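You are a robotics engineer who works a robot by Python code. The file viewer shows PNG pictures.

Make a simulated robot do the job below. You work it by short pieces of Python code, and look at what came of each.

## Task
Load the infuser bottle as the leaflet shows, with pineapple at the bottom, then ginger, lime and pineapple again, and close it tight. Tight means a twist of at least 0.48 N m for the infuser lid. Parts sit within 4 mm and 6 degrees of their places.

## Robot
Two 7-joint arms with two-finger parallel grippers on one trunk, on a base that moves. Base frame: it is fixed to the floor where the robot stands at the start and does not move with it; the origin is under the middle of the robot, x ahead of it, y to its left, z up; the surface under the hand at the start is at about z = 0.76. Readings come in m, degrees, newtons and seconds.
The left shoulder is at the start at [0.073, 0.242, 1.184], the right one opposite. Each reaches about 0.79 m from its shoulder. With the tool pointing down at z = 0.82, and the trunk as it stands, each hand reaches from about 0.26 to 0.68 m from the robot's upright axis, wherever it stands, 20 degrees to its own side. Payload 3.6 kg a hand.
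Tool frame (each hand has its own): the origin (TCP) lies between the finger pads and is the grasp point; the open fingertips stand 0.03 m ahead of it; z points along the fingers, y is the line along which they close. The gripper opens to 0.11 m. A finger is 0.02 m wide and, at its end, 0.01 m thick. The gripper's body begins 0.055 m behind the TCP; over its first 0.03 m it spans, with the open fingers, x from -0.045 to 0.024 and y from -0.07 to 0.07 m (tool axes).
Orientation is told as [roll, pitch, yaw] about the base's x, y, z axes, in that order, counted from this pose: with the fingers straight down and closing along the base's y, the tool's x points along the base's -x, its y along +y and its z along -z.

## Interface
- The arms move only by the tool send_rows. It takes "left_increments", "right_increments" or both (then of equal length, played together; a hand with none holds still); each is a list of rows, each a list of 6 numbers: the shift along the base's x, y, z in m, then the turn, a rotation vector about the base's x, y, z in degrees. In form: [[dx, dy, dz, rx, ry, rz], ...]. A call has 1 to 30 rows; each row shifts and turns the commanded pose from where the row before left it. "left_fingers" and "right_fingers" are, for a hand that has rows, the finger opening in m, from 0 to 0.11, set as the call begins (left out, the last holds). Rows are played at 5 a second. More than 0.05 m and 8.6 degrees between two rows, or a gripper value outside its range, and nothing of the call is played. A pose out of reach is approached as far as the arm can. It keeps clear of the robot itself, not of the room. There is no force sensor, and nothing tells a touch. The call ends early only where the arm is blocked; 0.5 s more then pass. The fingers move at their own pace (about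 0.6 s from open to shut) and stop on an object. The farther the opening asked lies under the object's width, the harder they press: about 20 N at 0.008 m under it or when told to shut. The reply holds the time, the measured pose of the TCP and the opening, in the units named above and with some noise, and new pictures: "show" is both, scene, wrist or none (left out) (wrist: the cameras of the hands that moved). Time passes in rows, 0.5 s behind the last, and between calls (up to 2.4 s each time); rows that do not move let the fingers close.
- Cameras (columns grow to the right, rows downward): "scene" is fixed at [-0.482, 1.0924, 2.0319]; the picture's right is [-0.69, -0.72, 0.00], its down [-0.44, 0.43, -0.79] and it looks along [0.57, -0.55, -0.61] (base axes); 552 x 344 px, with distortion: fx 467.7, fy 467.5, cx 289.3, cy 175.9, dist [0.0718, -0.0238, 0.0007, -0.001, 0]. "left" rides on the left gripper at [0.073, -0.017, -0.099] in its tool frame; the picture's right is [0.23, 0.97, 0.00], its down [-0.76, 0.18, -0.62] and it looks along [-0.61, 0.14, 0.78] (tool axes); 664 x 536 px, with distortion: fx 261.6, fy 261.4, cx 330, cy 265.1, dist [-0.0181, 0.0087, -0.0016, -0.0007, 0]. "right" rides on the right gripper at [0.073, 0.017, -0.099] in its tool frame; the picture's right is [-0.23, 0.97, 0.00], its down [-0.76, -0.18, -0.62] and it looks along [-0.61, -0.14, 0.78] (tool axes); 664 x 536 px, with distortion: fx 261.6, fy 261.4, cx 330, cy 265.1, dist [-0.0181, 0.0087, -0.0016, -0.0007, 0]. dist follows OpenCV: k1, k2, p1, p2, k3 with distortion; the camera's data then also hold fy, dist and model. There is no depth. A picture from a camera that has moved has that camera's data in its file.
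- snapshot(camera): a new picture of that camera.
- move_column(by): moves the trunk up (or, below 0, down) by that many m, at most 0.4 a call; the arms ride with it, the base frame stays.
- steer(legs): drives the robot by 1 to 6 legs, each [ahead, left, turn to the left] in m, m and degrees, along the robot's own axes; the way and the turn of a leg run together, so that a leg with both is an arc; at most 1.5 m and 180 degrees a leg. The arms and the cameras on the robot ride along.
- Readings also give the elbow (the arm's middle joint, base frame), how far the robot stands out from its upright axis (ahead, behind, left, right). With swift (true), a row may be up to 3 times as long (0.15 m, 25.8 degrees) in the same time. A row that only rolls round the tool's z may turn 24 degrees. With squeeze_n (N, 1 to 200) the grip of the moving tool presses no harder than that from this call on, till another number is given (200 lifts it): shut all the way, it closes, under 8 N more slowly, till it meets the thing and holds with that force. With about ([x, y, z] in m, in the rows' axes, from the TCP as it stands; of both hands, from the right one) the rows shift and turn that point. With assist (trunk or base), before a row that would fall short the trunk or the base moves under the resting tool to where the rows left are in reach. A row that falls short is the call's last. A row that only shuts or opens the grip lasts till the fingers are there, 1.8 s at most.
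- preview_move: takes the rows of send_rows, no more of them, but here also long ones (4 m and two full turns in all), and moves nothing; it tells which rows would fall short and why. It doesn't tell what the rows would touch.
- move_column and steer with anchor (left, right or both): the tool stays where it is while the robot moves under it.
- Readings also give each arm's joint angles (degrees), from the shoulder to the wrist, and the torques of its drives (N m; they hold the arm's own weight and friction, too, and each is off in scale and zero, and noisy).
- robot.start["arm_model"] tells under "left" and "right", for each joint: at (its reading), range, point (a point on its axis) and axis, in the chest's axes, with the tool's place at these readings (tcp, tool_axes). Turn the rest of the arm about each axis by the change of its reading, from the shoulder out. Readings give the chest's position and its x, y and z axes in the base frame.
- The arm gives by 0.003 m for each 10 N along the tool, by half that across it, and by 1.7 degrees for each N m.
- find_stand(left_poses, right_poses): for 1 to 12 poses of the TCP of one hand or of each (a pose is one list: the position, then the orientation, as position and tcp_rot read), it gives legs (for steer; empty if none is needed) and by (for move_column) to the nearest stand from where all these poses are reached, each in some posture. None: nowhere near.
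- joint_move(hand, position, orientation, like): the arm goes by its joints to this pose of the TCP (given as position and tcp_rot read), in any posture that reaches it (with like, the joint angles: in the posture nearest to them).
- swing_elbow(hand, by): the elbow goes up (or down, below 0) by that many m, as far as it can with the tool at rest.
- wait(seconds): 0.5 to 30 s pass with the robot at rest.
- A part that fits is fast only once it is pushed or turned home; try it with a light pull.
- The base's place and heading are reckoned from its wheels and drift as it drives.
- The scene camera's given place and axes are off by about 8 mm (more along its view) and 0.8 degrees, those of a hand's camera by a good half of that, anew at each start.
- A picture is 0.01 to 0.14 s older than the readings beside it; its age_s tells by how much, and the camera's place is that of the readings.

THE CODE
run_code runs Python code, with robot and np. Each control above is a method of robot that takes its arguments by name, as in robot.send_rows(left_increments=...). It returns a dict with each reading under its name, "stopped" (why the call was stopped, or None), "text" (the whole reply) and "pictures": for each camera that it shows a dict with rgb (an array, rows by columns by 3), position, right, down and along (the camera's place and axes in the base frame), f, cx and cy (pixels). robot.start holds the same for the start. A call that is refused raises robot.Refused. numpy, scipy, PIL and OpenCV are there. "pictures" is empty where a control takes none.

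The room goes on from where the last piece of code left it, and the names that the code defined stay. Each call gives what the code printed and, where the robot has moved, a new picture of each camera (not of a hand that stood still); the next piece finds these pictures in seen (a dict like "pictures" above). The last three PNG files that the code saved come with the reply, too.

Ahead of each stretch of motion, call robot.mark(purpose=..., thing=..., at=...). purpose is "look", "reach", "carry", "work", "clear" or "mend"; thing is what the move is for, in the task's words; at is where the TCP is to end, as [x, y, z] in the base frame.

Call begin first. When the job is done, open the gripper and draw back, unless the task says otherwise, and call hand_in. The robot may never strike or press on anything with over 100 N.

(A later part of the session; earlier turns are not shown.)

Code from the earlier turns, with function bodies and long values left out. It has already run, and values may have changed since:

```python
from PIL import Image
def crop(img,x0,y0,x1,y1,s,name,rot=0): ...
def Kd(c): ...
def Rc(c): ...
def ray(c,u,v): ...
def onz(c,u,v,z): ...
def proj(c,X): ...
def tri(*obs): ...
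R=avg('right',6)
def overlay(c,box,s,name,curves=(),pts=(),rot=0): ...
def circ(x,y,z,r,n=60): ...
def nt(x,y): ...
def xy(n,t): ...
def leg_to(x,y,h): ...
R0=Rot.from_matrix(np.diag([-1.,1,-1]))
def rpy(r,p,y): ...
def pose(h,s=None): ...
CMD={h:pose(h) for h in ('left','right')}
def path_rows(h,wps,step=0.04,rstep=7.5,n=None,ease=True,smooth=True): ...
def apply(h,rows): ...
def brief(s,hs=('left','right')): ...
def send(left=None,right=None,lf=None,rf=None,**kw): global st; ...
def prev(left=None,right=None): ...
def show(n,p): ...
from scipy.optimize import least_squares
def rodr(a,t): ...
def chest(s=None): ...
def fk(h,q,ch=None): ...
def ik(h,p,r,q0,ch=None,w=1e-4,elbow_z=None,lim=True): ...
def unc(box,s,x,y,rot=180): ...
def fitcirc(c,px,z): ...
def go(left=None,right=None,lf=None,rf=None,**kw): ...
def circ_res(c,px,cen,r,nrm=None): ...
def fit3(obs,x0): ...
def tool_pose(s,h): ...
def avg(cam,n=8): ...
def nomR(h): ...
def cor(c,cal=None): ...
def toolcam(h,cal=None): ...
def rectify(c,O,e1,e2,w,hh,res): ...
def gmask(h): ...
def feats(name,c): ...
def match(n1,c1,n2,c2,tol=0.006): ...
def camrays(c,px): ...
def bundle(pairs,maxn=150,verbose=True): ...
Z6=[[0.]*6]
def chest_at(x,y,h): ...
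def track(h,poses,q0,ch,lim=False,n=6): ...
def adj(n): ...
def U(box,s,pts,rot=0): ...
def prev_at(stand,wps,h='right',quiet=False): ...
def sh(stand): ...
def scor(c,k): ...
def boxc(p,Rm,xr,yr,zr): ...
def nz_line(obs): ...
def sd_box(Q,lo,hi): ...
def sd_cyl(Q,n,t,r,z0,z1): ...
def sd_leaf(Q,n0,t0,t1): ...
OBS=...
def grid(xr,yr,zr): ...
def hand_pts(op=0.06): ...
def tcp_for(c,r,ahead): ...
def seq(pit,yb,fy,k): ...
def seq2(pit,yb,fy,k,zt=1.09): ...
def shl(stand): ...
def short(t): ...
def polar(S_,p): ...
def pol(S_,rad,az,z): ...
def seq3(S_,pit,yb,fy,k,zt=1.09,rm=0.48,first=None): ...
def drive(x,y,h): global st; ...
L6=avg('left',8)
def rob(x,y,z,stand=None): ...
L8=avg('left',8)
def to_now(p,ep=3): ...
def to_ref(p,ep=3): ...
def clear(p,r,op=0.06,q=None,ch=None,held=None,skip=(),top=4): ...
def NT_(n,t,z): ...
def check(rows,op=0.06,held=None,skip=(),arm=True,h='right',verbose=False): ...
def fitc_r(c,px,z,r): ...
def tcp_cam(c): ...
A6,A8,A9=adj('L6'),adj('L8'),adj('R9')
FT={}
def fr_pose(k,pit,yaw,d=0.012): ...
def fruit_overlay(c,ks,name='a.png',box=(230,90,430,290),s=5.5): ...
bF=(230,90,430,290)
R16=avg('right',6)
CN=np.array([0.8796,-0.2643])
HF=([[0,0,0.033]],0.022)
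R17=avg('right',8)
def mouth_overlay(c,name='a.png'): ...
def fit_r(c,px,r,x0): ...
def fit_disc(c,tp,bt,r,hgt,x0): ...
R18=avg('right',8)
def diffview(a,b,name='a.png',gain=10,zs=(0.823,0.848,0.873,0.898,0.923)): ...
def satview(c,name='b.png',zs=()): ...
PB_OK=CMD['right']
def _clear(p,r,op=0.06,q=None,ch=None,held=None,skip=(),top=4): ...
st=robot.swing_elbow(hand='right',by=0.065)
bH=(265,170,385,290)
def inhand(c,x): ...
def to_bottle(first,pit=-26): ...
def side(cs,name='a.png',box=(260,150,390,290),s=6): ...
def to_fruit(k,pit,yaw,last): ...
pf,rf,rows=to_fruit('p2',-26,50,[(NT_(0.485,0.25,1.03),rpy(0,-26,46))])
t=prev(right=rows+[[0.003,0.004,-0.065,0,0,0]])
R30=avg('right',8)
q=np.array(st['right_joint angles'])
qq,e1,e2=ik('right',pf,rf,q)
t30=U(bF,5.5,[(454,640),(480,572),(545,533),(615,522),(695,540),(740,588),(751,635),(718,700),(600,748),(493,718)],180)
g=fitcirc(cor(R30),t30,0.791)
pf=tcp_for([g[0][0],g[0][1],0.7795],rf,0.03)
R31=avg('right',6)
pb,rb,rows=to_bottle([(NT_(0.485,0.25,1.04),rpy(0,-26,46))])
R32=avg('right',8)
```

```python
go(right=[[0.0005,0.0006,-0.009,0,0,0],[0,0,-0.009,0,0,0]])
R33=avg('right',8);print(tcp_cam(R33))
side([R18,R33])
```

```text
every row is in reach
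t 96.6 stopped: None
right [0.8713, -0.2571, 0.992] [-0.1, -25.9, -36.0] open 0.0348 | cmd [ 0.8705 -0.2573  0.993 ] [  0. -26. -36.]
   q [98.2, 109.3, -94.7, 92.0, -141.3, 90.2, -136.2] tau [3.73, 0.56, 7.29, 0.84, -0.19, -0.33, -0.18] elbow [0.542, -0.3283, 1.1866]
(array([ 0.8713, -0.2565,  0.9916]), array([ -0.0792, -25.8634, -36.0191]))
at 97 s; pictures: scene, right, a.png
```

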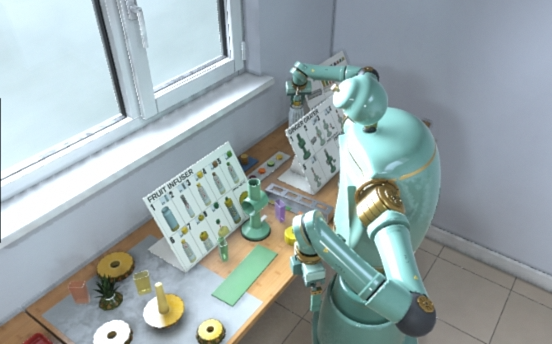

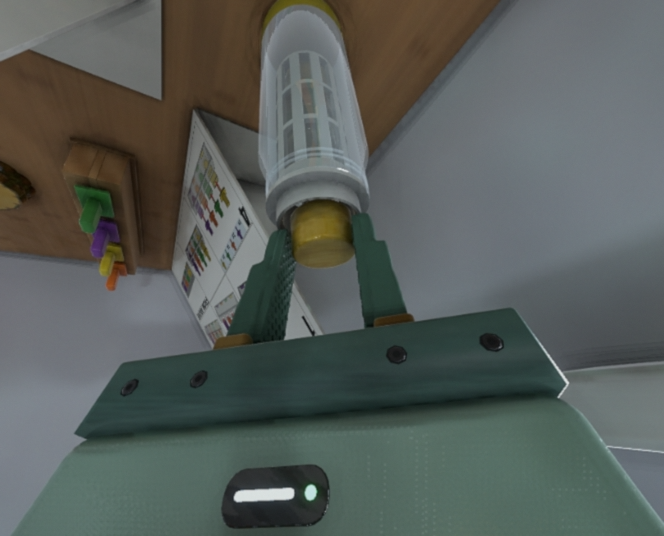

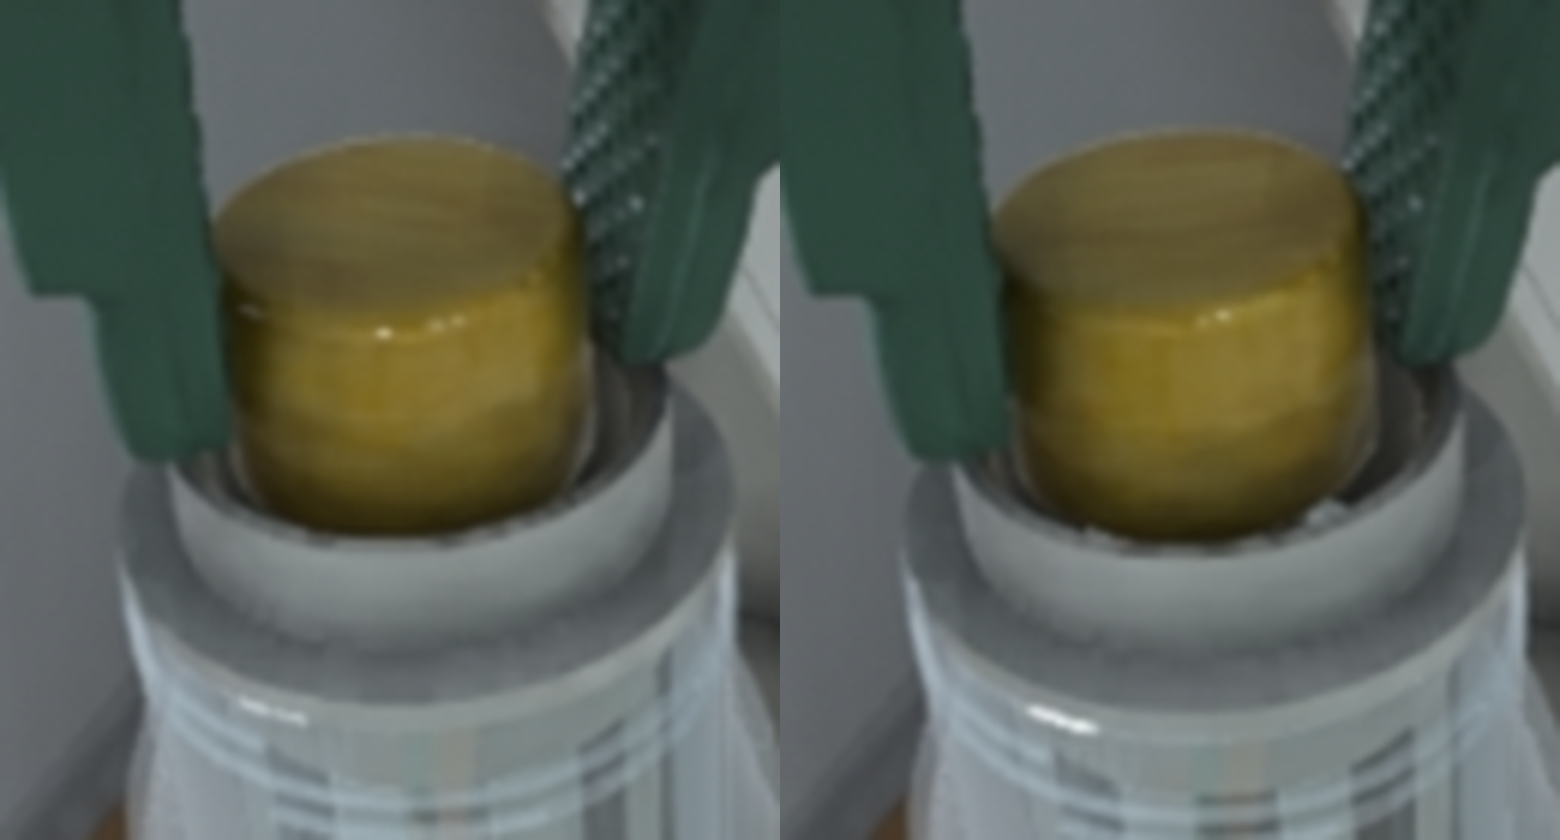

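```python
robot.mark(purpose='clear',thing='second pineapple piece',at=[0.868,-0.245,1.05])
go(right=Z6+path_rows('right',[([0.872,-0.258,1.02],rpy(0,-20,-38)),([0.873,-0.25,1.055],rpy(0,-4,-42))],rstep=8),rf=0.056)
R34=avg('right',10);print(tcp_cam(R34))
b34=(255,130,385,280)
overlay(cor(R34),b34,8,'a.png',[circ(*CN,0.9565,0.0247),circ(*CN,0.925,0.0183)],rot=180)
```

```text
every row is in reach
t 98.3 stopped: None
right [0.8746, -0.2476, 1.055] [-0.2, -3.9, -42.4] open 0.0558 | cmd [ 0.873 -0.25   1.055] [ -0.  -4. -42.]
   q [90.8, 99.7, -73.7, 68.9, -136.2, 119.6, -162.1] tau [5.12, 2.7, 5.92, 1.1, 0.09, -0.25, -0.03] elbow [0.5843, -0.2943, 1.2008]
(array([ 0.8734, -0.2491,  1.0545]), array([ -0.15  ,  -3.7754, -42.363 ]))
at 98 s; pictures: scene, right, a.png
```

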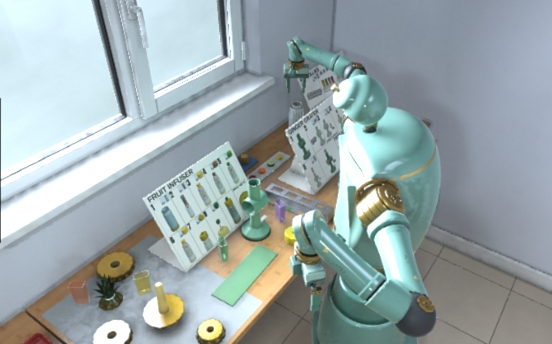

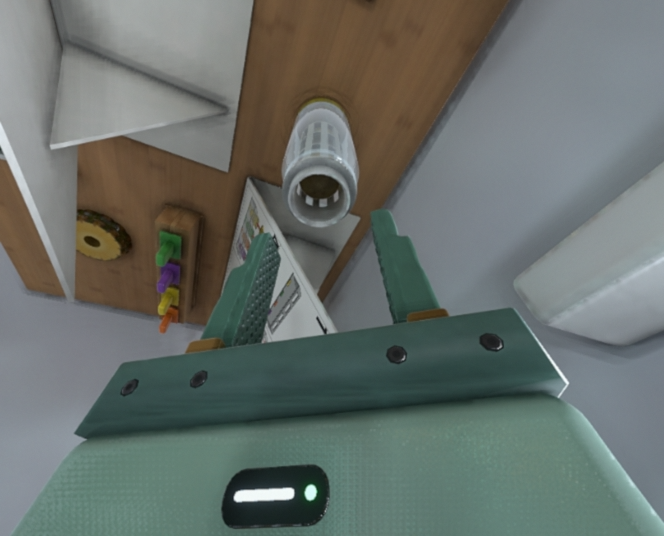

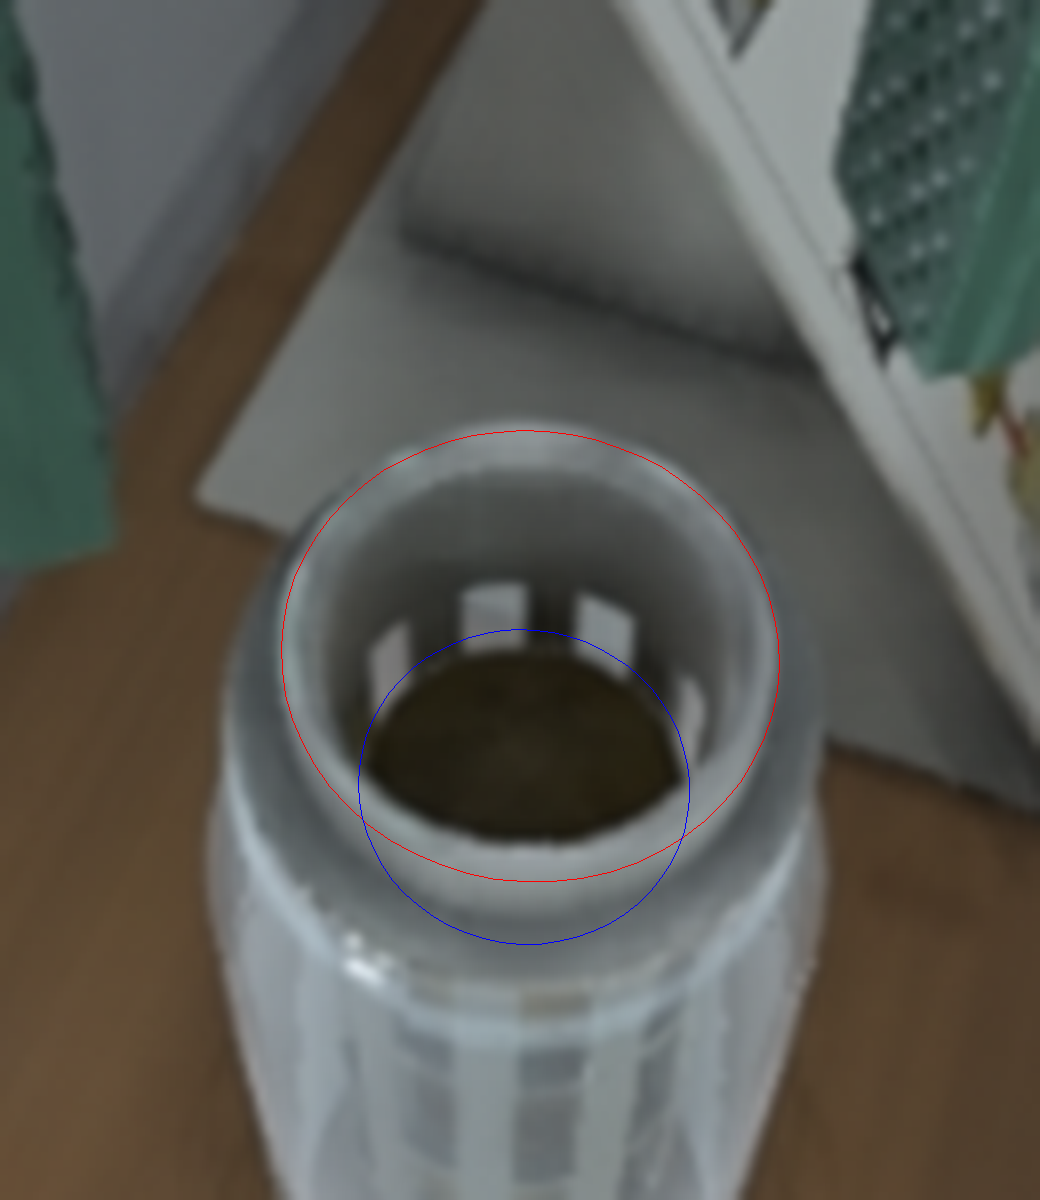

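```python
im=Image.new('RGB',(1600,900))
im.paste(Image.fromarray(L6['rgb'][40:130,380:460]).resize((800,900),Image.LANCZOS),(0,0))
im.paste(Image.fromarray(L8['rgb'][55:145,255:335]).resize((800,900),Image.LANCZOS),(800,0)); im.save('a.png')
crop(R['rgb'],515,10,615,110,9,'b.png')
crop(R16['rgb'],0,0,200,150,5,'c.png')
```

```text
at 98 s; pictures: a.png, b.png, c.png
```

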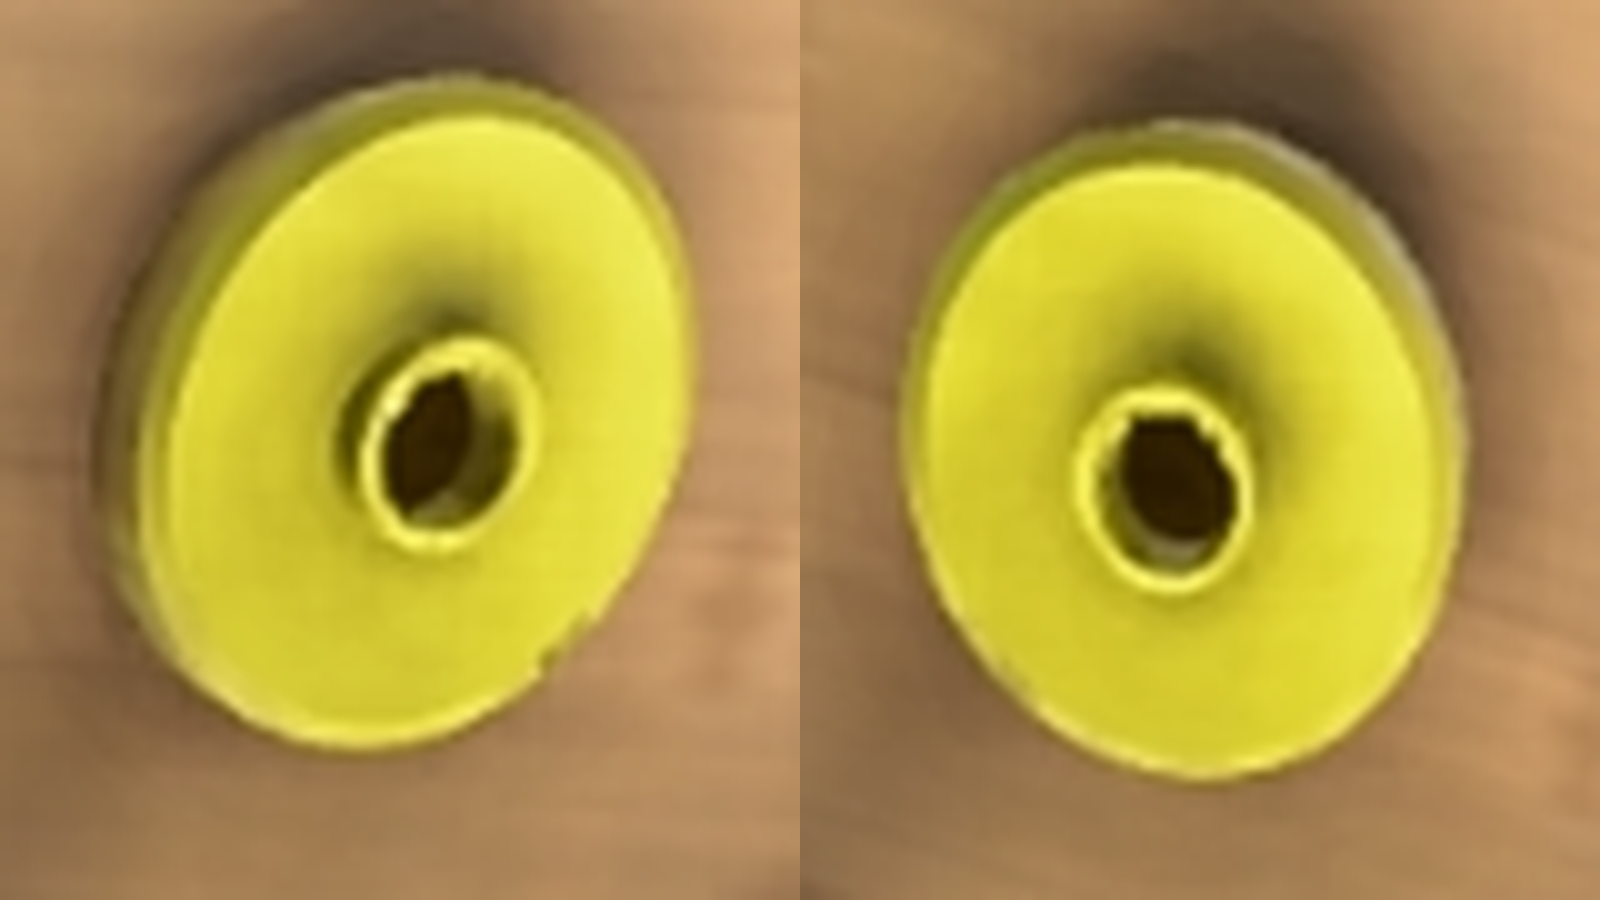

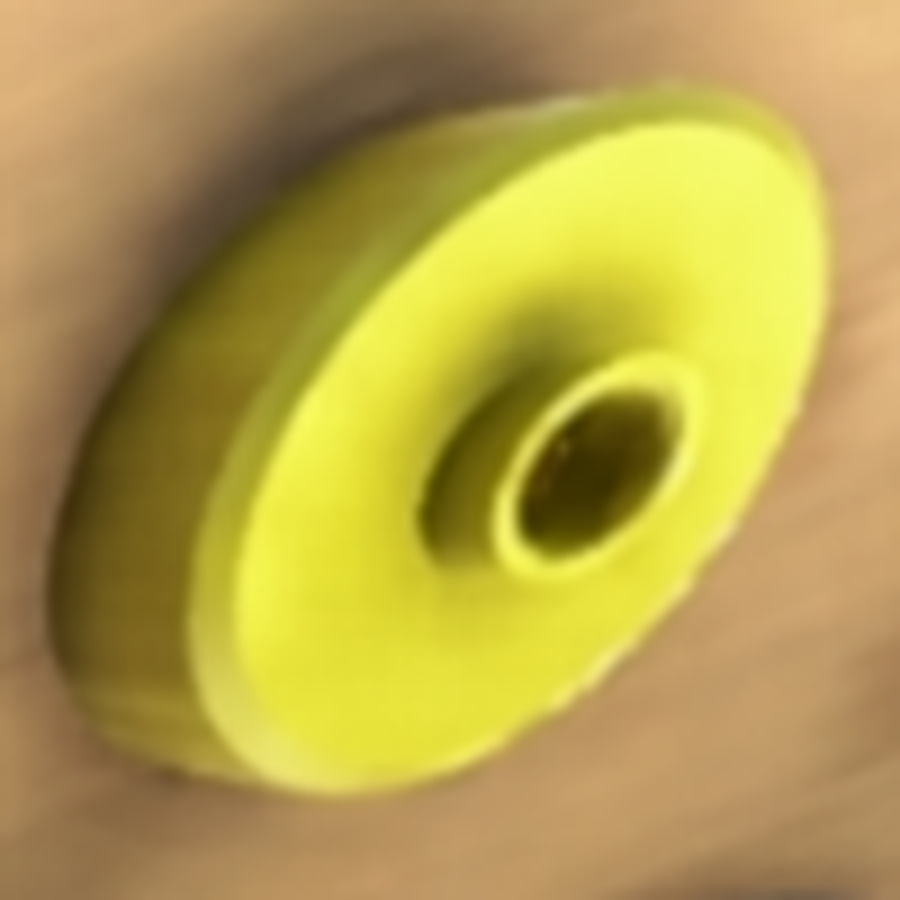

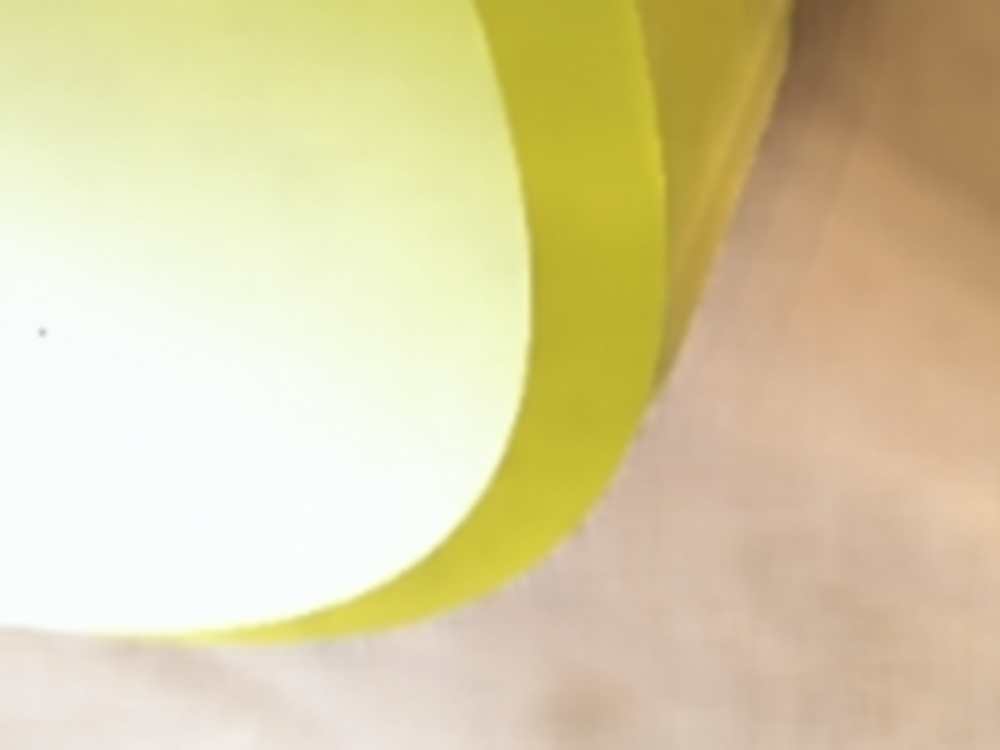

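```python
A0=adj('R');bl6=(380,40,460,130);bl8=(255,55,335,145);br0=(515,10,615,110)
sp6=U(bl6,10,[(360,460),(390,385),(470,337),(520,360),(540,420),(510,505),(435,555),(380,525)])
sp8=U(bl8,10,[(277,480),(300,410),(360,383),(425,415),(455,495),(430,570),(370,597),(300,555)])
sp0=U(br0,9,[(492,520),(525,430),(595,370),(655,352),(703,405),(680,490),(610,560),(550,580),(510,565)])
xs,e=fit3([(A6,sp6),(A8,sp8),(A0,sp0)],[0.39,0.205,0.81,0.011]);print('spout',xs,e)
tp6=U(bl6,10,[(170,500),(205,315),(320,175),(470,117),(600,165),(675,310),(380,730),(230,665)])
tp8=U(bl8,10,[(125,440),(165,255),(270,180),(360,163),(480,195),(590,310),(630,470)])
tp0=U(br0,9,[(235,630),(270,460),(400,270),(550,155),(690,121),(790,165)])
xt,e=fit3([(A6,tp6),(A8,tp8),(A0,tp0)],[0.39,0.205,0.80,0.033]);print('top face',xt,e)
ch0=U(br0,9,[(190,630),(225,460),(350,270),(520,140),(680,85),(790,120),(828,240),(230,750),(340,797)])
ch6=U(bl6,10,[(140,500),(180,680),(280,735),(360,750),(695,360)])
xo,e=fit3([(A6,ch6),(A0,ch0)],[0.39,0.205,0.797,0.036]);print('outer',xo,e)
b0_=U(br0,9,[(48,600),(80,440),(200,270),(350,145),(75,700)])
s=least_squares(lambda z:circ_res(A0,b0_,[xo[0],xo[1],z[0]],xo[3]),[0.76],diff_step=1e-4,x_scale=1e-3);print('bottom z',s.x,s.fun)
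in8=U(bl8,10,[(297,480),(360,405),(437,495),(370,575)]);print('hole',fitcirc(A8,in8,xs[2]))
```

```text
spout [0.3903 0.2043 0.8106 0.011 ] 0.665958324745511
top face [0.3906 0.2044 0.797  0.0324] 0.7058865259419639
outer [0.3901 0.2042 0.7935 0.0359] 0.7481295199289866
bottom z [0.7602] [-0.2631  0.5476  0.0248  1.064  -0.9079]
hole (array([0.3911, 0.2042, 0.0087]), np.float64(0.00021429946419666487))
at 98 s; pictures: none, as the robot has not moved
```

```python
LN=to_now([0.3904,0.2043,0.797]);print(LN)
rl=rpy(0,0,-46); pl=np.array([LN[0],LN[1],0.7995])
W_=[(NT_(0.76,-0.27,1.085),rpy(0,0,-42)),(NT_(0.66,-0.05,1.085),rpy(0,0,-42)),(NT_(0.50,0.09,1.03),rpy(0,0,-44)),(pl+[0,0,0.13],rl),(pl+[0,0,0.07],rl)]
rows=path_rows('right',W_,step=0.047,rstep=8.2);print(len(rows))
check(rows,0.092)
print(clear(pl,rl,0.092,skip=('lid',)))
prev(right=rows+[[0,0,-0.07,0,0,0]])
back=[(pl,rl),(pl+[0,0,0.13],rl),(NT_(0.50,0.09,1.04),rpy(0,0,-55)),(NT_(0.66,-0.05,1.095),rpy(0,0,-90)),(NT_(0.76,-0.27,1.09),rpy(0,0,-135)),([*CN,1.03],rpy(0,0,-165)),([*CN,0.965],rpy(0,0,-165)),([*CN,0.962],rpy(0,0,-260)),([*CN,0.96],rpy(0,0,-360))]
print(short(prev_at(st['robot x, y, heading'],W_+back,quiet=True)))
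```

```text
[0.3893 0.2084 0.797 ]
20
clearances [(0.003, ('upper', 'grleaf'), 19), (0.007, ('elb', 'grleaf'), 19), (0.029, ('fing', 'lid'), 19), (0.031, ('fing', 'grater'), 14), (0.032, ('fing', 'grleaf'), 7), (0.05, ('fing', 'sill'), 0)] q end [  65.   27.  -88.  131. -164.  123.  -29.]
[(0.03, 'body', 'pmould'), (0.037, 'fing', 'grater'), (0.048, 'body', 'grater'), (0.054, 'body', 'rack')]
every row is in reach
every row is in reach
at 98 s; pictures: scene
```

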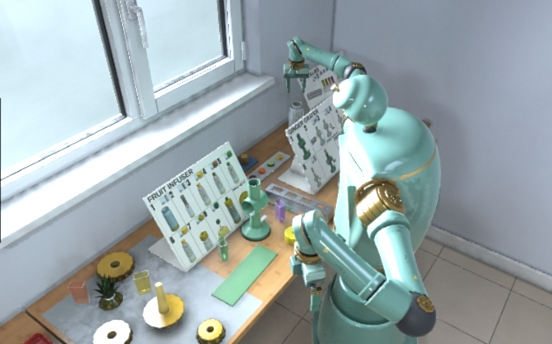

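```python
q1=np.array([75,27,-95,131,-160,115,-20.])
for dz in (0.13,0.07,0):
    for ez in (1.0,1.1,1.15,1.2):
        qq,e1,e2=ik('right',pl+[0,0,dz],rl,q1,elbow_z=ez);el=fk('right',qq)[2][3];print(dz,ez,qq.round(0),nt(*to_ref(el)[:2]),el[2].round(3),clear(pl+[0,0,dz],rl,0.092,qq,skip=('lid',),top=2))
```

```text
0.13 1.0 [  67.   25.  -78.  135. -164.  137.  -35.] [ 0.6159 -0.0751] 1.043 [(0.017, 'upper', 'grleaf'), (0.021, 'elb', 'grleaf')]
0.13 1.1 [  80.   26.  -90.  135. -147.  118.  -18.] [ 0.6377 -0.0663] 1.1 [(0.048, 'upper', 'grleaf'), (0.052, 'elb', 'grleaf')]
0.13 1.15 [  91.   25. -100.  135. -136.  103.   -8.] [ 0.6457 -0.0557] 1.148 [(0.063, 'fing', 'grater'), (0.067, 'body', 'grater')]
0.13 1.2 [ 101.   23. -109.  135. -127.   90.   -0.] [ 0.6444 -0.0424] 1.197 [(0.063, 'fing', 'grater'), (0.067, 'body', 'grater')]
0.07 1.0 [  64.   27.  -87.  131. -164.  123.  -29.] [ 0.6113 -0.0911] 1.029 [(0.003, 'upper', 'grleaf'), (0.007, 'elb', 'grleaf')]
0.07 1.1 [  81.   26. -103.  131. -147.  102.  -10.] [ 0.6368 -0.0642] 1.099 [(0.049, 'upper', 'grleaf'), (0.052, 'body', 'grater')]
0.07 1.15 [  92.   22. -114.  131. -138.   89.   -0.] [ 0.6413 -0.0416] 1.147 [(0.052, 'body', 'grater'), (0.058, 'fing', 'grater')]
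0.07 1.2 [ 102.   17. -123.  131. -130.   75.    9.] [ 0.6344 -0.0157] 1.196 [(0.052, 'body', 'grater'), (0.058, 'fing', 'grater')]
0 1.0 [  62.   27.  -97.  122. -164.  108.  -23.] [ 0.6034 -0.0984] 1.015 [(-0.002, 'upper', 'grleaf'), (0.002, 'elb', 'grleaf')]
0 1.1 [  83.   21. -118.  122. -146.   84.   -1.] [ 0.6304 -0.0438] 1.097 [(0.03, 'body', 'pmould'), (0.037, 'fing', 'grater')]
0 1.15 [  93.   15. -129.  122. -138.   70.   11.] [ 0.6269 -0.0062] 1.146 [(0.03, 'body', 'pmould'), (0.037, 'fing', 'grater')]
0 1.2 [ 103.    5. -139.  122. -131.   55.   24.] [0.6065 0.0358] 1.194 [(0.03, 'body', 'pmould'), (0.037, 'fing', 'grater')]
at 98 s; pictures: none, as the robot has not moved
```

```python
W_=[(NT_(0.76,-0.27,1.09),rpy(0,0,-42)),(NT_(0.66,-0.05,1.09),rpy(0,0,-42)),(NT_(0.49,0.08,1.035),rpy(0,0,-44)),(pl+[0,0,0.13],rl)]
rows=path_rows('right',W_,step=0.047,rstep=8.2);check(rows,0.092)
robot.mark(purpose='reach',thing='infuser lid',at=[float(v) for v in pl])
go(right=rows,rf=0.092,squeeze_n=200)
R35=avg('right',8);print(tcp_cam(R35))
b35=(255,80,395,220)
overlay(cor(R35),b35,8,'a.png',[circ(LN[0],LN[1],0.7935,0.036),circ(LN[0],LN[1],0.8106,0.011)],rot=180)
q=np.array(st['right_joint angles']);print('now',clear(*CMD['right'],0.092,q))
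qq=q
for dz in (0.1,0.07,0.035,0): qq,e1,e2=ik('right',pl+[0,0,dz],rl,qq)
print(qq.round(0),fk('right',qq)[2][3],clear(pl,rl,0.092,qq,skip=('lid',)))
```

```text
clearances [(0.021, ('upper', 'grleaf'), 17), (0.025, ('elb', 'grleaf'), 17), (0.038, ('fing', 'grleaf'), 6), (0.045, ('fing', 'grater'), 14), (0.05, ('fing', 'sill'), 0), (0.056, ('body', 'sill'), 0)] q end [  71.   26.  -82.  135. -158.  131.  -29.]
every row is in reach
t 102.3 stopped: None
right [0.3905, 0.2098, 0.9264] [0.2, 0.0, -46.1] open 0.0921 | cmd [0.3893 0.2084 0.9295] [  0.   0. -46.]
   q [78.7, 26.2, -88.0, 135.5, -148.7, 120.8, -20.0] tau [13.02, -1.24, 5.41, 2.25, 0.21, -0.07, -0.17] elbow [0.6392, 0.0656, 1.0874]
(array([0.3892, 0.2085, 0.9265]), array([ -0.023 ,   0.1029, -46.1698]))
now [(0.038, 'upper', 'grleaf'), (0.042, 'elb', 'grleaf'), (0.063, 'fing', 'grater'), (0.067, 'body', 'grater')]
[  65.   27.  -99.  123. -162.  106.  -21.] [0.6176 0.0331 1.0205] [(0.0, 'upper', 'grleaf'), (0.004, 'elb', 'grleaf'), (0.03, 'body', 'pmould'), (0.037, 'fing', 'grater')]
at 102 s; pictures: scene, right, a.png
```

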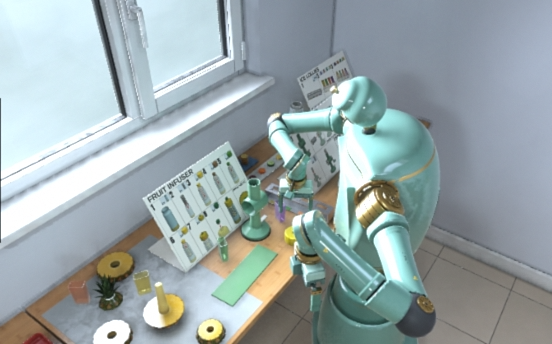

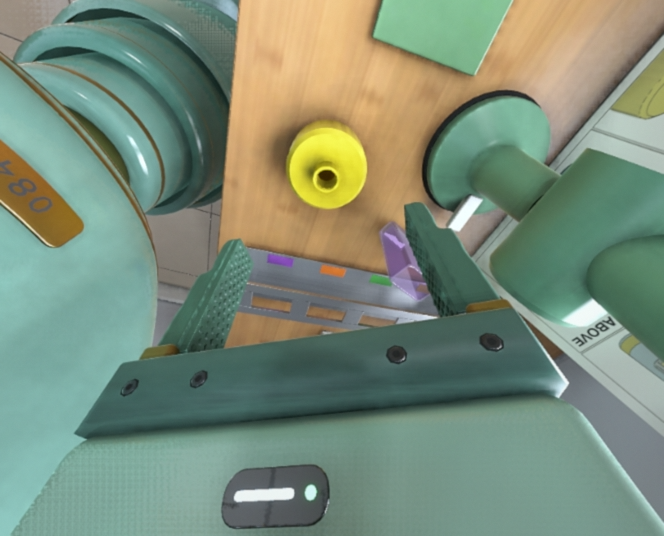

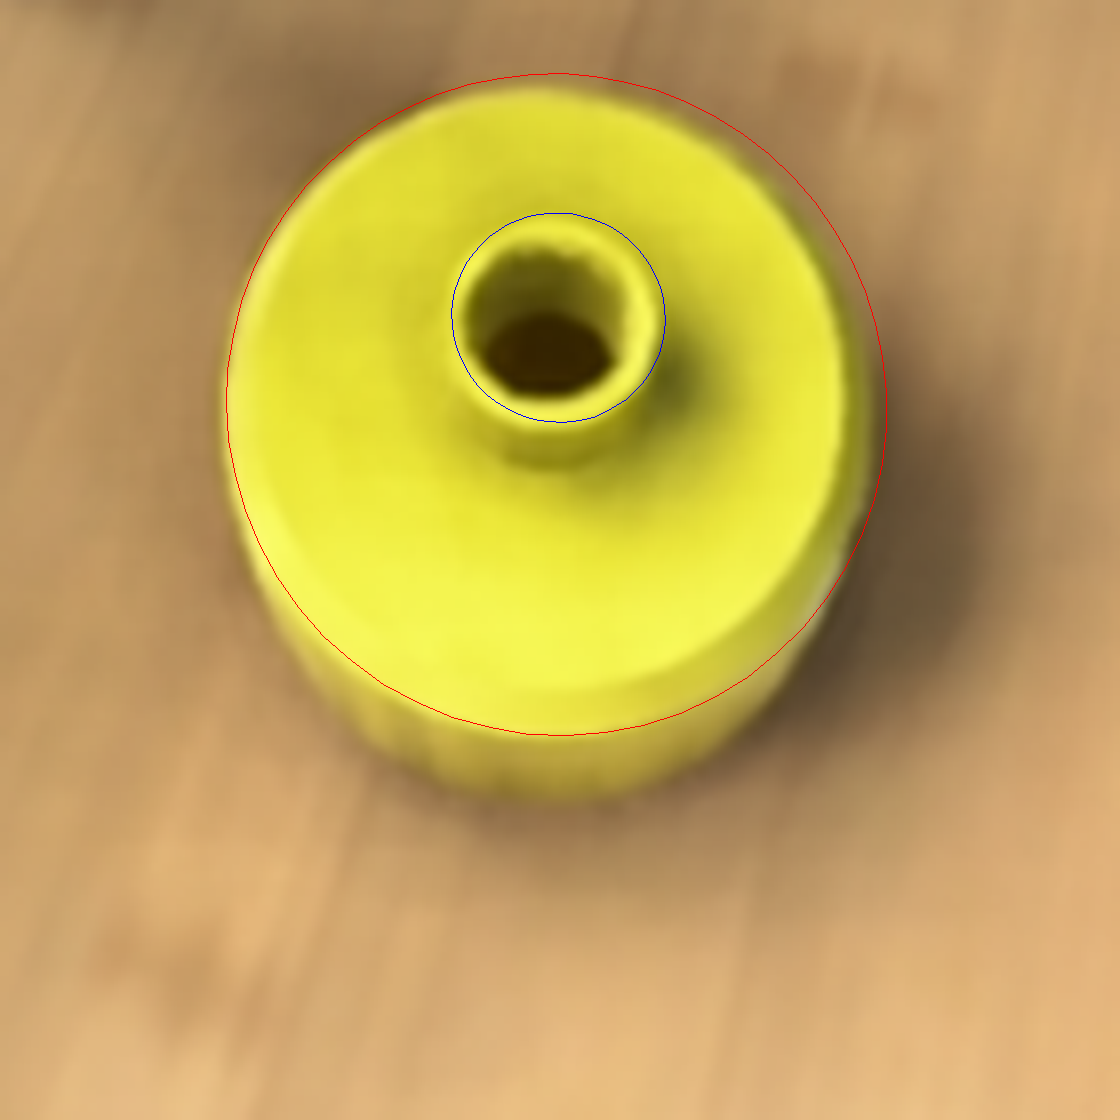

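```python
c=cor(R35)
o35=U(b35,8,[(220,400),(245,270),(330,160),(430,103),(540,83),(680,112),(790,195),(855,300),(874,420),(830,590),(700,700),(550,739),(380,690),(270,580)],180)
s35=U(b35,8,[(443,322),(475,245),(550,215),(625,245),(659,322),(625,403),(550,432),(472,400)],180)
print(fitcirc(c,o35,0.7935),fitcirc(c,s35,0.8106),fitcirc(c,U(b35,8,[(330,710),(430,780),(550,802),(670,775),(780,690)],180),0.760))
g=(fitcirc(c,o35,0.7935)[0]+fitcirc(c,s35,0.8106)[0])/2
st=robot.swing_elbow(hand='right',by=0.10); brief(st,['right'])
pl=np.array([g[0],g[1],0.801])
rows=path_rows('right',[(pl,rl)],step=0.04);check(rows,0.092,skip=('lid',))
```

```text
(array([0.3899, 0.2096, 0.0357]), np.float64(0.0005725981989794376)) (array([0.3897, 0.2094, 0.0113]), np.float64(0.00020695960187298856)) (array([0.3907, 0.2081, 0.0372]), np.float64(0.00011194540366209899))
t 103.3 stopped: None
right [0.3905, 0.2096, 0.9268] [0.1, -0.1, -46.1] open 0.0921 | cmd [0.3893 0.2084 0.9295] [  0.   0. -46.]
   q [100.9, 23.1, -108.1, 135.2, -127.8, 91.3, -0.5] tau [12.34, 0.54, 5.5, 1.53, 0.22, -0.16, -0.19] elbow [0.6409, 0.0889, 1.1922]
clearances [(0.03, ('body', 'pmould'), 4), (0.037, ('fing', 'grater'), 4), (0.047, ('body', 'grater'), 2), (0.055, ('body', 'rack'), 4), (0.06, ('fing', 'pmould'), 1), (0.06, ('fing', 'rack'), 3)] q end [  86.   20. -120.  123. -144.   82.    2.]
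at 103 s; pictures: scene
```

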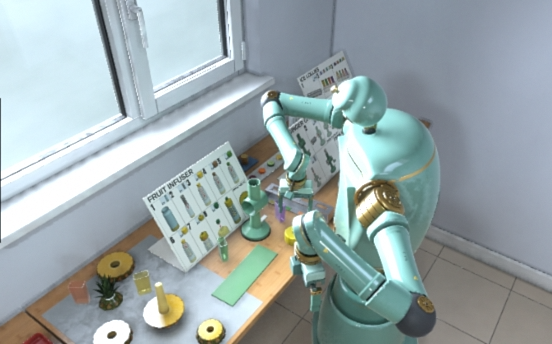

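```python
go(right=rows)
send(right=Z6,rf=0.0)
R36=avg('right',8);print(tcp_cam(R36))
b36=(230,160,420,350)
crop(R36['rgb'],*b36,6,'a.png',180)
```

```text
every row is in reach
t 105.5 stopped: None
right [0.3905, 0.2126, 0.8018] [0.0, 0.0, -46.1] open 0.0921 | cmd [0.3898 0.2095 0.801 ] [  0.   0. -46.]
   q [86.0, 20.0, -120.0, 122.7, -143.4, 82.0, 1.6] tau [13.37, 0.25, 5.08, 3.57, 0.25, -0.19, -0.17] elbow [0.628, 0.0935, 1.1063]
t 106.6 stopped: None
right [0.3908, 0.2129, 0.8017] [-0.1, -0.2, -46.1] open 0.0704 | cmd [0.3898 0.2095 0.801 ] [  0.   0. -46.]
   q [86.0, 20.0, -120.0, 122.6, -143.3, 82.0, 1.5] tau [13.1, -0.64, 4.72, 3.38, 0.19, -0.19, -0.08] elbow [0.6289, 0.0922, 1.1064]
(array([0.3907, 0.2122, 0.8011]), array([ -0.0834,  -0.0554, -46.1998]))
at 107 s; pictures: scene, right, a.png
```

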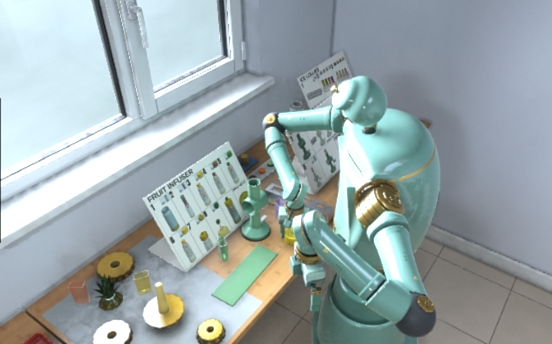

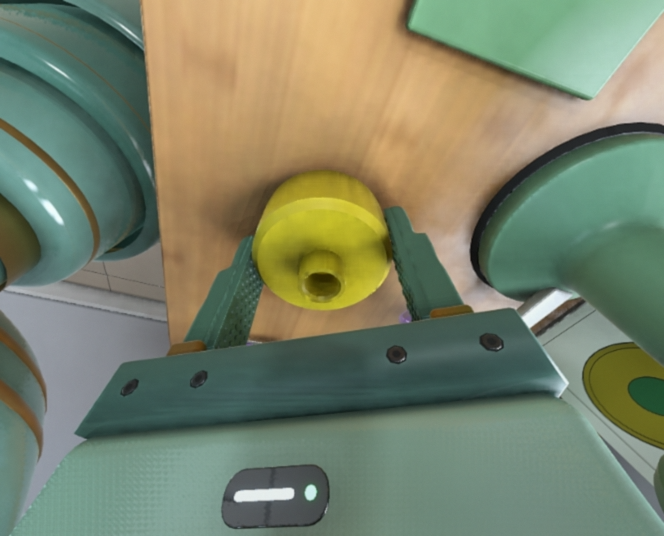

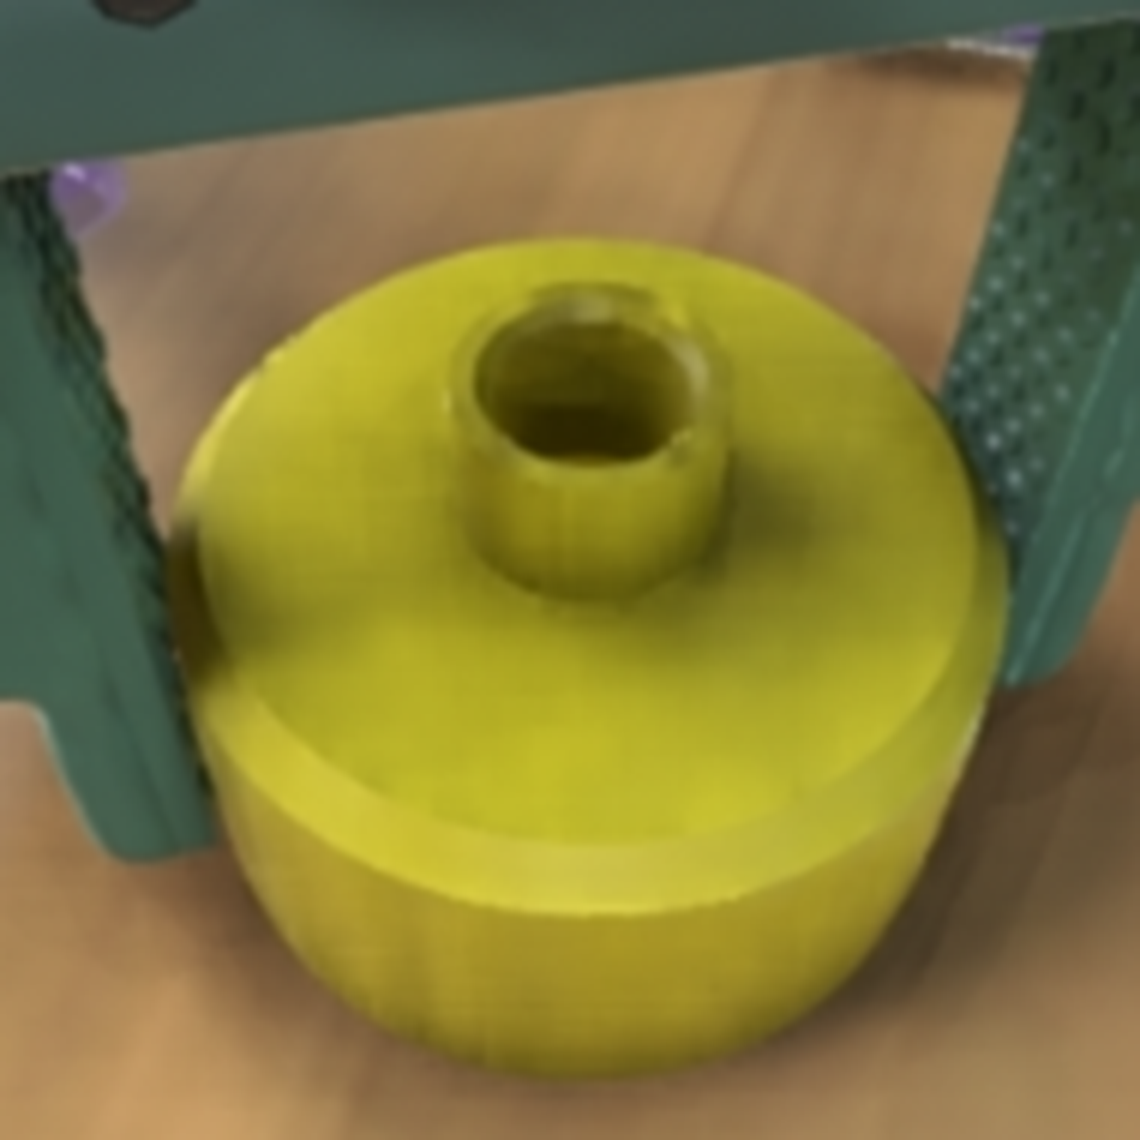

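```python
tc=toolcam('right')
lo=U(b36,6,[(168,570),(200,700),(300,822),(440,895),(580,914),(750,885),(900,790),(990,660),(1008,570)],180)
lt=U(b36,6,[(202,530),(235,660),(370,795),(580,843),(780,800),(920,690),(977,540),(920,395),(780,278),(590,236),(400,270),(270,370)],180)
lb=U(b36,6,[(250,860),(340,980),(470,1060),(590,1078),(730,1050),(850,965),(920,860)],180)
ls_=U(b36,6,[(447,395),(490,315),(590,281),(690,310),(730,390),(690,460),(590,482),(490,462)],180)
def f(a):
    x,y,z0,r,rt,rs,hb,hc,hs=a
    return np.r_[circ_res(tc,lo,[x,y,z0+hc],r),circ_res(tc,lt,[x,y,z0],rt),circ_res(tc,lb,[x,y,z0+hb],r),circ_res(tc,ls_,[x,y,z0-hs],rs),(r-0.036)/0.0003]
s=least_squares(f,[0.001,0.001,0.004,0.036,0.0325,0.011,0.037,0.003,0.013],x_scale=1e-3,diff_step=1e-3,method='lm');print(s.x,np.sqrt(np.mean(s.fun**2)))
print('by height: top',fitcirc(tc,lt,0.0044),'outer',fitcirc(tc,lo,0.0078),'bottom',fitcirc(tc,lb,0.0414),'spout',fitcirc(tc,ls_,-0.0092))
HL=([[0.02*np.cos(a),0.02*np.sin(a),0.024] for a in np.linspace(0,6.28,9)],0.019)
p0=CMD['right'][0]; YL=-168
W_=[(p0+[0,0,0.11],rl),(NT_(0.49,0.07,1.045),rpy(0,0,-60)),(NT_(0.66,-0.05,1.10),rpy(0,0,-95)),(NT_(0.76,-0.27,1.095),rpy(0,0,-140)),([*CN,1.055],rpy(0,0,YL+4)),([*CN,1.012],rpy(0,0,YL))]
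rows=path_rows('right',W_,step=0.046,rstep=8.2);print(len(rows));check(rows,0.072,HL,skip=('lid',('held','table')))
prev(right=rows+[[0,0,-0.05,0,0,0],[0,0,0,0,0,-100],[0,0,0,0,0,-90]])
```

```text
[-0.0041 -0.0007  0.0073  0.036   0.0325  0.0111  0.0387  0.0043  0.0141] 0.6447908753941409
by height: top (array([-0.0019, -0.0001,  0.0317]), np.float64(0.0005952788029160334)) outer (array([-0.0013,  0.0002,  0.0348]), np.float64(0.0006278615833021431)) bottom (array([-0.0013, -0.0004,  0.0349]), np.float64(0.00038318346522107916)) spout (array([-0.0019, -0.0001,  0.0108]), np.float64(0.00048054103973024613))
27
clearances [(0.012, ('held', 'bottle'), 26), (0.026, ('cam', 'wall'), 24), (0.028, ('fing', 'bottle'), 26), (0.034, ('body', 'pmould'), 0), (0.041, ('held', 'grleaf'), 15), (0.047, ('body', 'grater'), 0)] q end [ 133.   99. -112.   61. -142.  122.  -44.]
every row is in reach
at 107 s; pictures: scene
```

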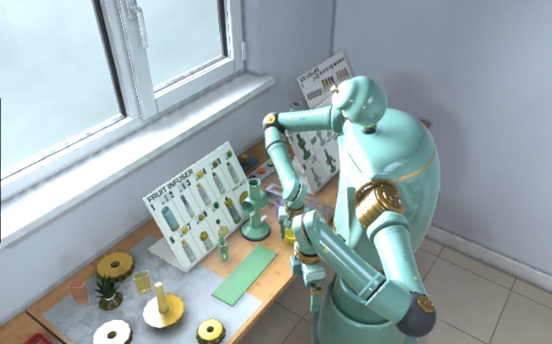

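```python
OFF=np.array([-0.002,0.0,0.0])
def lid_tcp(axis,yaw,z): return np.array([axis[0],axis[1],z])-(rpy(0,0,yaw)*R0).apply(OFF)
W_=[(p0+[0,0,0.11],rl),(NT_(0.49,0.07,1.045),rpy(0,0,-60)),(NT_(0.66,-0.05,1.10),rpy(0,0,-95)),(NT_(0.76,-0.27,1.095),rpy(0,0,-140)),(lid_tcp(CN,YL,1.055),rpy(0,0,YL+4)),(lid_tcp(CN,YL,1.008),rpy(0,0,YL))]
rows=path_rows('right',W_,step=0.046,rstep=8.2)
robot.mark(purpose='carry',thing='infuser lid',at=[float(CN[0]),float(CN[1]),0.968])
go(right=rows)
OBS.pop('lid')
R37=avg('right',10);print(tcp_cam(R37));print(st['text'])
b37=(240,90,410,280)
overlay(cor(R37),b37,6,'a.png',[circ(*CN,0.9565,0.0247),circ(*CN,0.943,0.0312),circ(*CN,0.76,0.037)],rot=180)
crop(R37['rgb'],*b37,6,'b.png',180)
```

```text
every row is in reach
t 112.5 stopped: None
right [0.8827, -0.2627, 1.0087] [0.0, -0.2, -168.2] open 0.0704 | cmd [ 0.8816 -0.2639  1.008 ] [   0.    0. -168.]
   q [116.8, 96.8, -103.9, 59.0, -132.0, 114.2, -39.7] tau [5.08, -6.02, 5.37, 1.21, 0.25, -0.22, -0.14] elbow [0.5947, -0.283, 1.1835]
(array([ 0.8823, -0.2625,  1.0079]), array([  -0.0814,   -0.1463, -168.3154]))
clock: 112.5
left_position: [0.0274, 0.512, 1.0807]
left_tcp_rot: [0.0, 0.5, 61.7]
left_opening: 0.1102
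left_joint angles: [132.2, 101.8, -102.0, 139.2, 157.4, -140.9, 109.2]
left_joint torques: [4.31, -6.72, 4.64, -1.9, -0.05, 0.09, -0.04]
left_elbow: [-0.2358, 0.4512, 1.1707]
right_position: [0.8827, -0.2627, 1.0087]
right_tcp_rot: [0.0, -0.2, -168.2]
right_opening: 0.0704
right_joint angles: [116.8, 96.8, -103.9, 59.0, -132.0, 114.2, -39.7]
right_joint torques: [5.08, -6.02, 5.37, 1.21, 0.25, -0.22, -0.14]
right_elbow: [0.5947, -0.283, 1.1835]
right joints allow a turn about the tool's z of: [210.0, -130.0]
trunk travel left (down, up): [-0.302, 0.461]
robot x, y, heading: [0.1412, 0.0449, 47.6]
stands out: [0.347, 0.304, 0.62, 0.836]
chest position: [0.1765, 0.0825, 1.1971]
chest axes: [[0.6693, 0.73, -0.1383], [-0.7371, 0.6758, 0.0], [0.0935, 0.1019, 0.9904]]
at 112 s; pictures: scene, right, a.png, b.png
```

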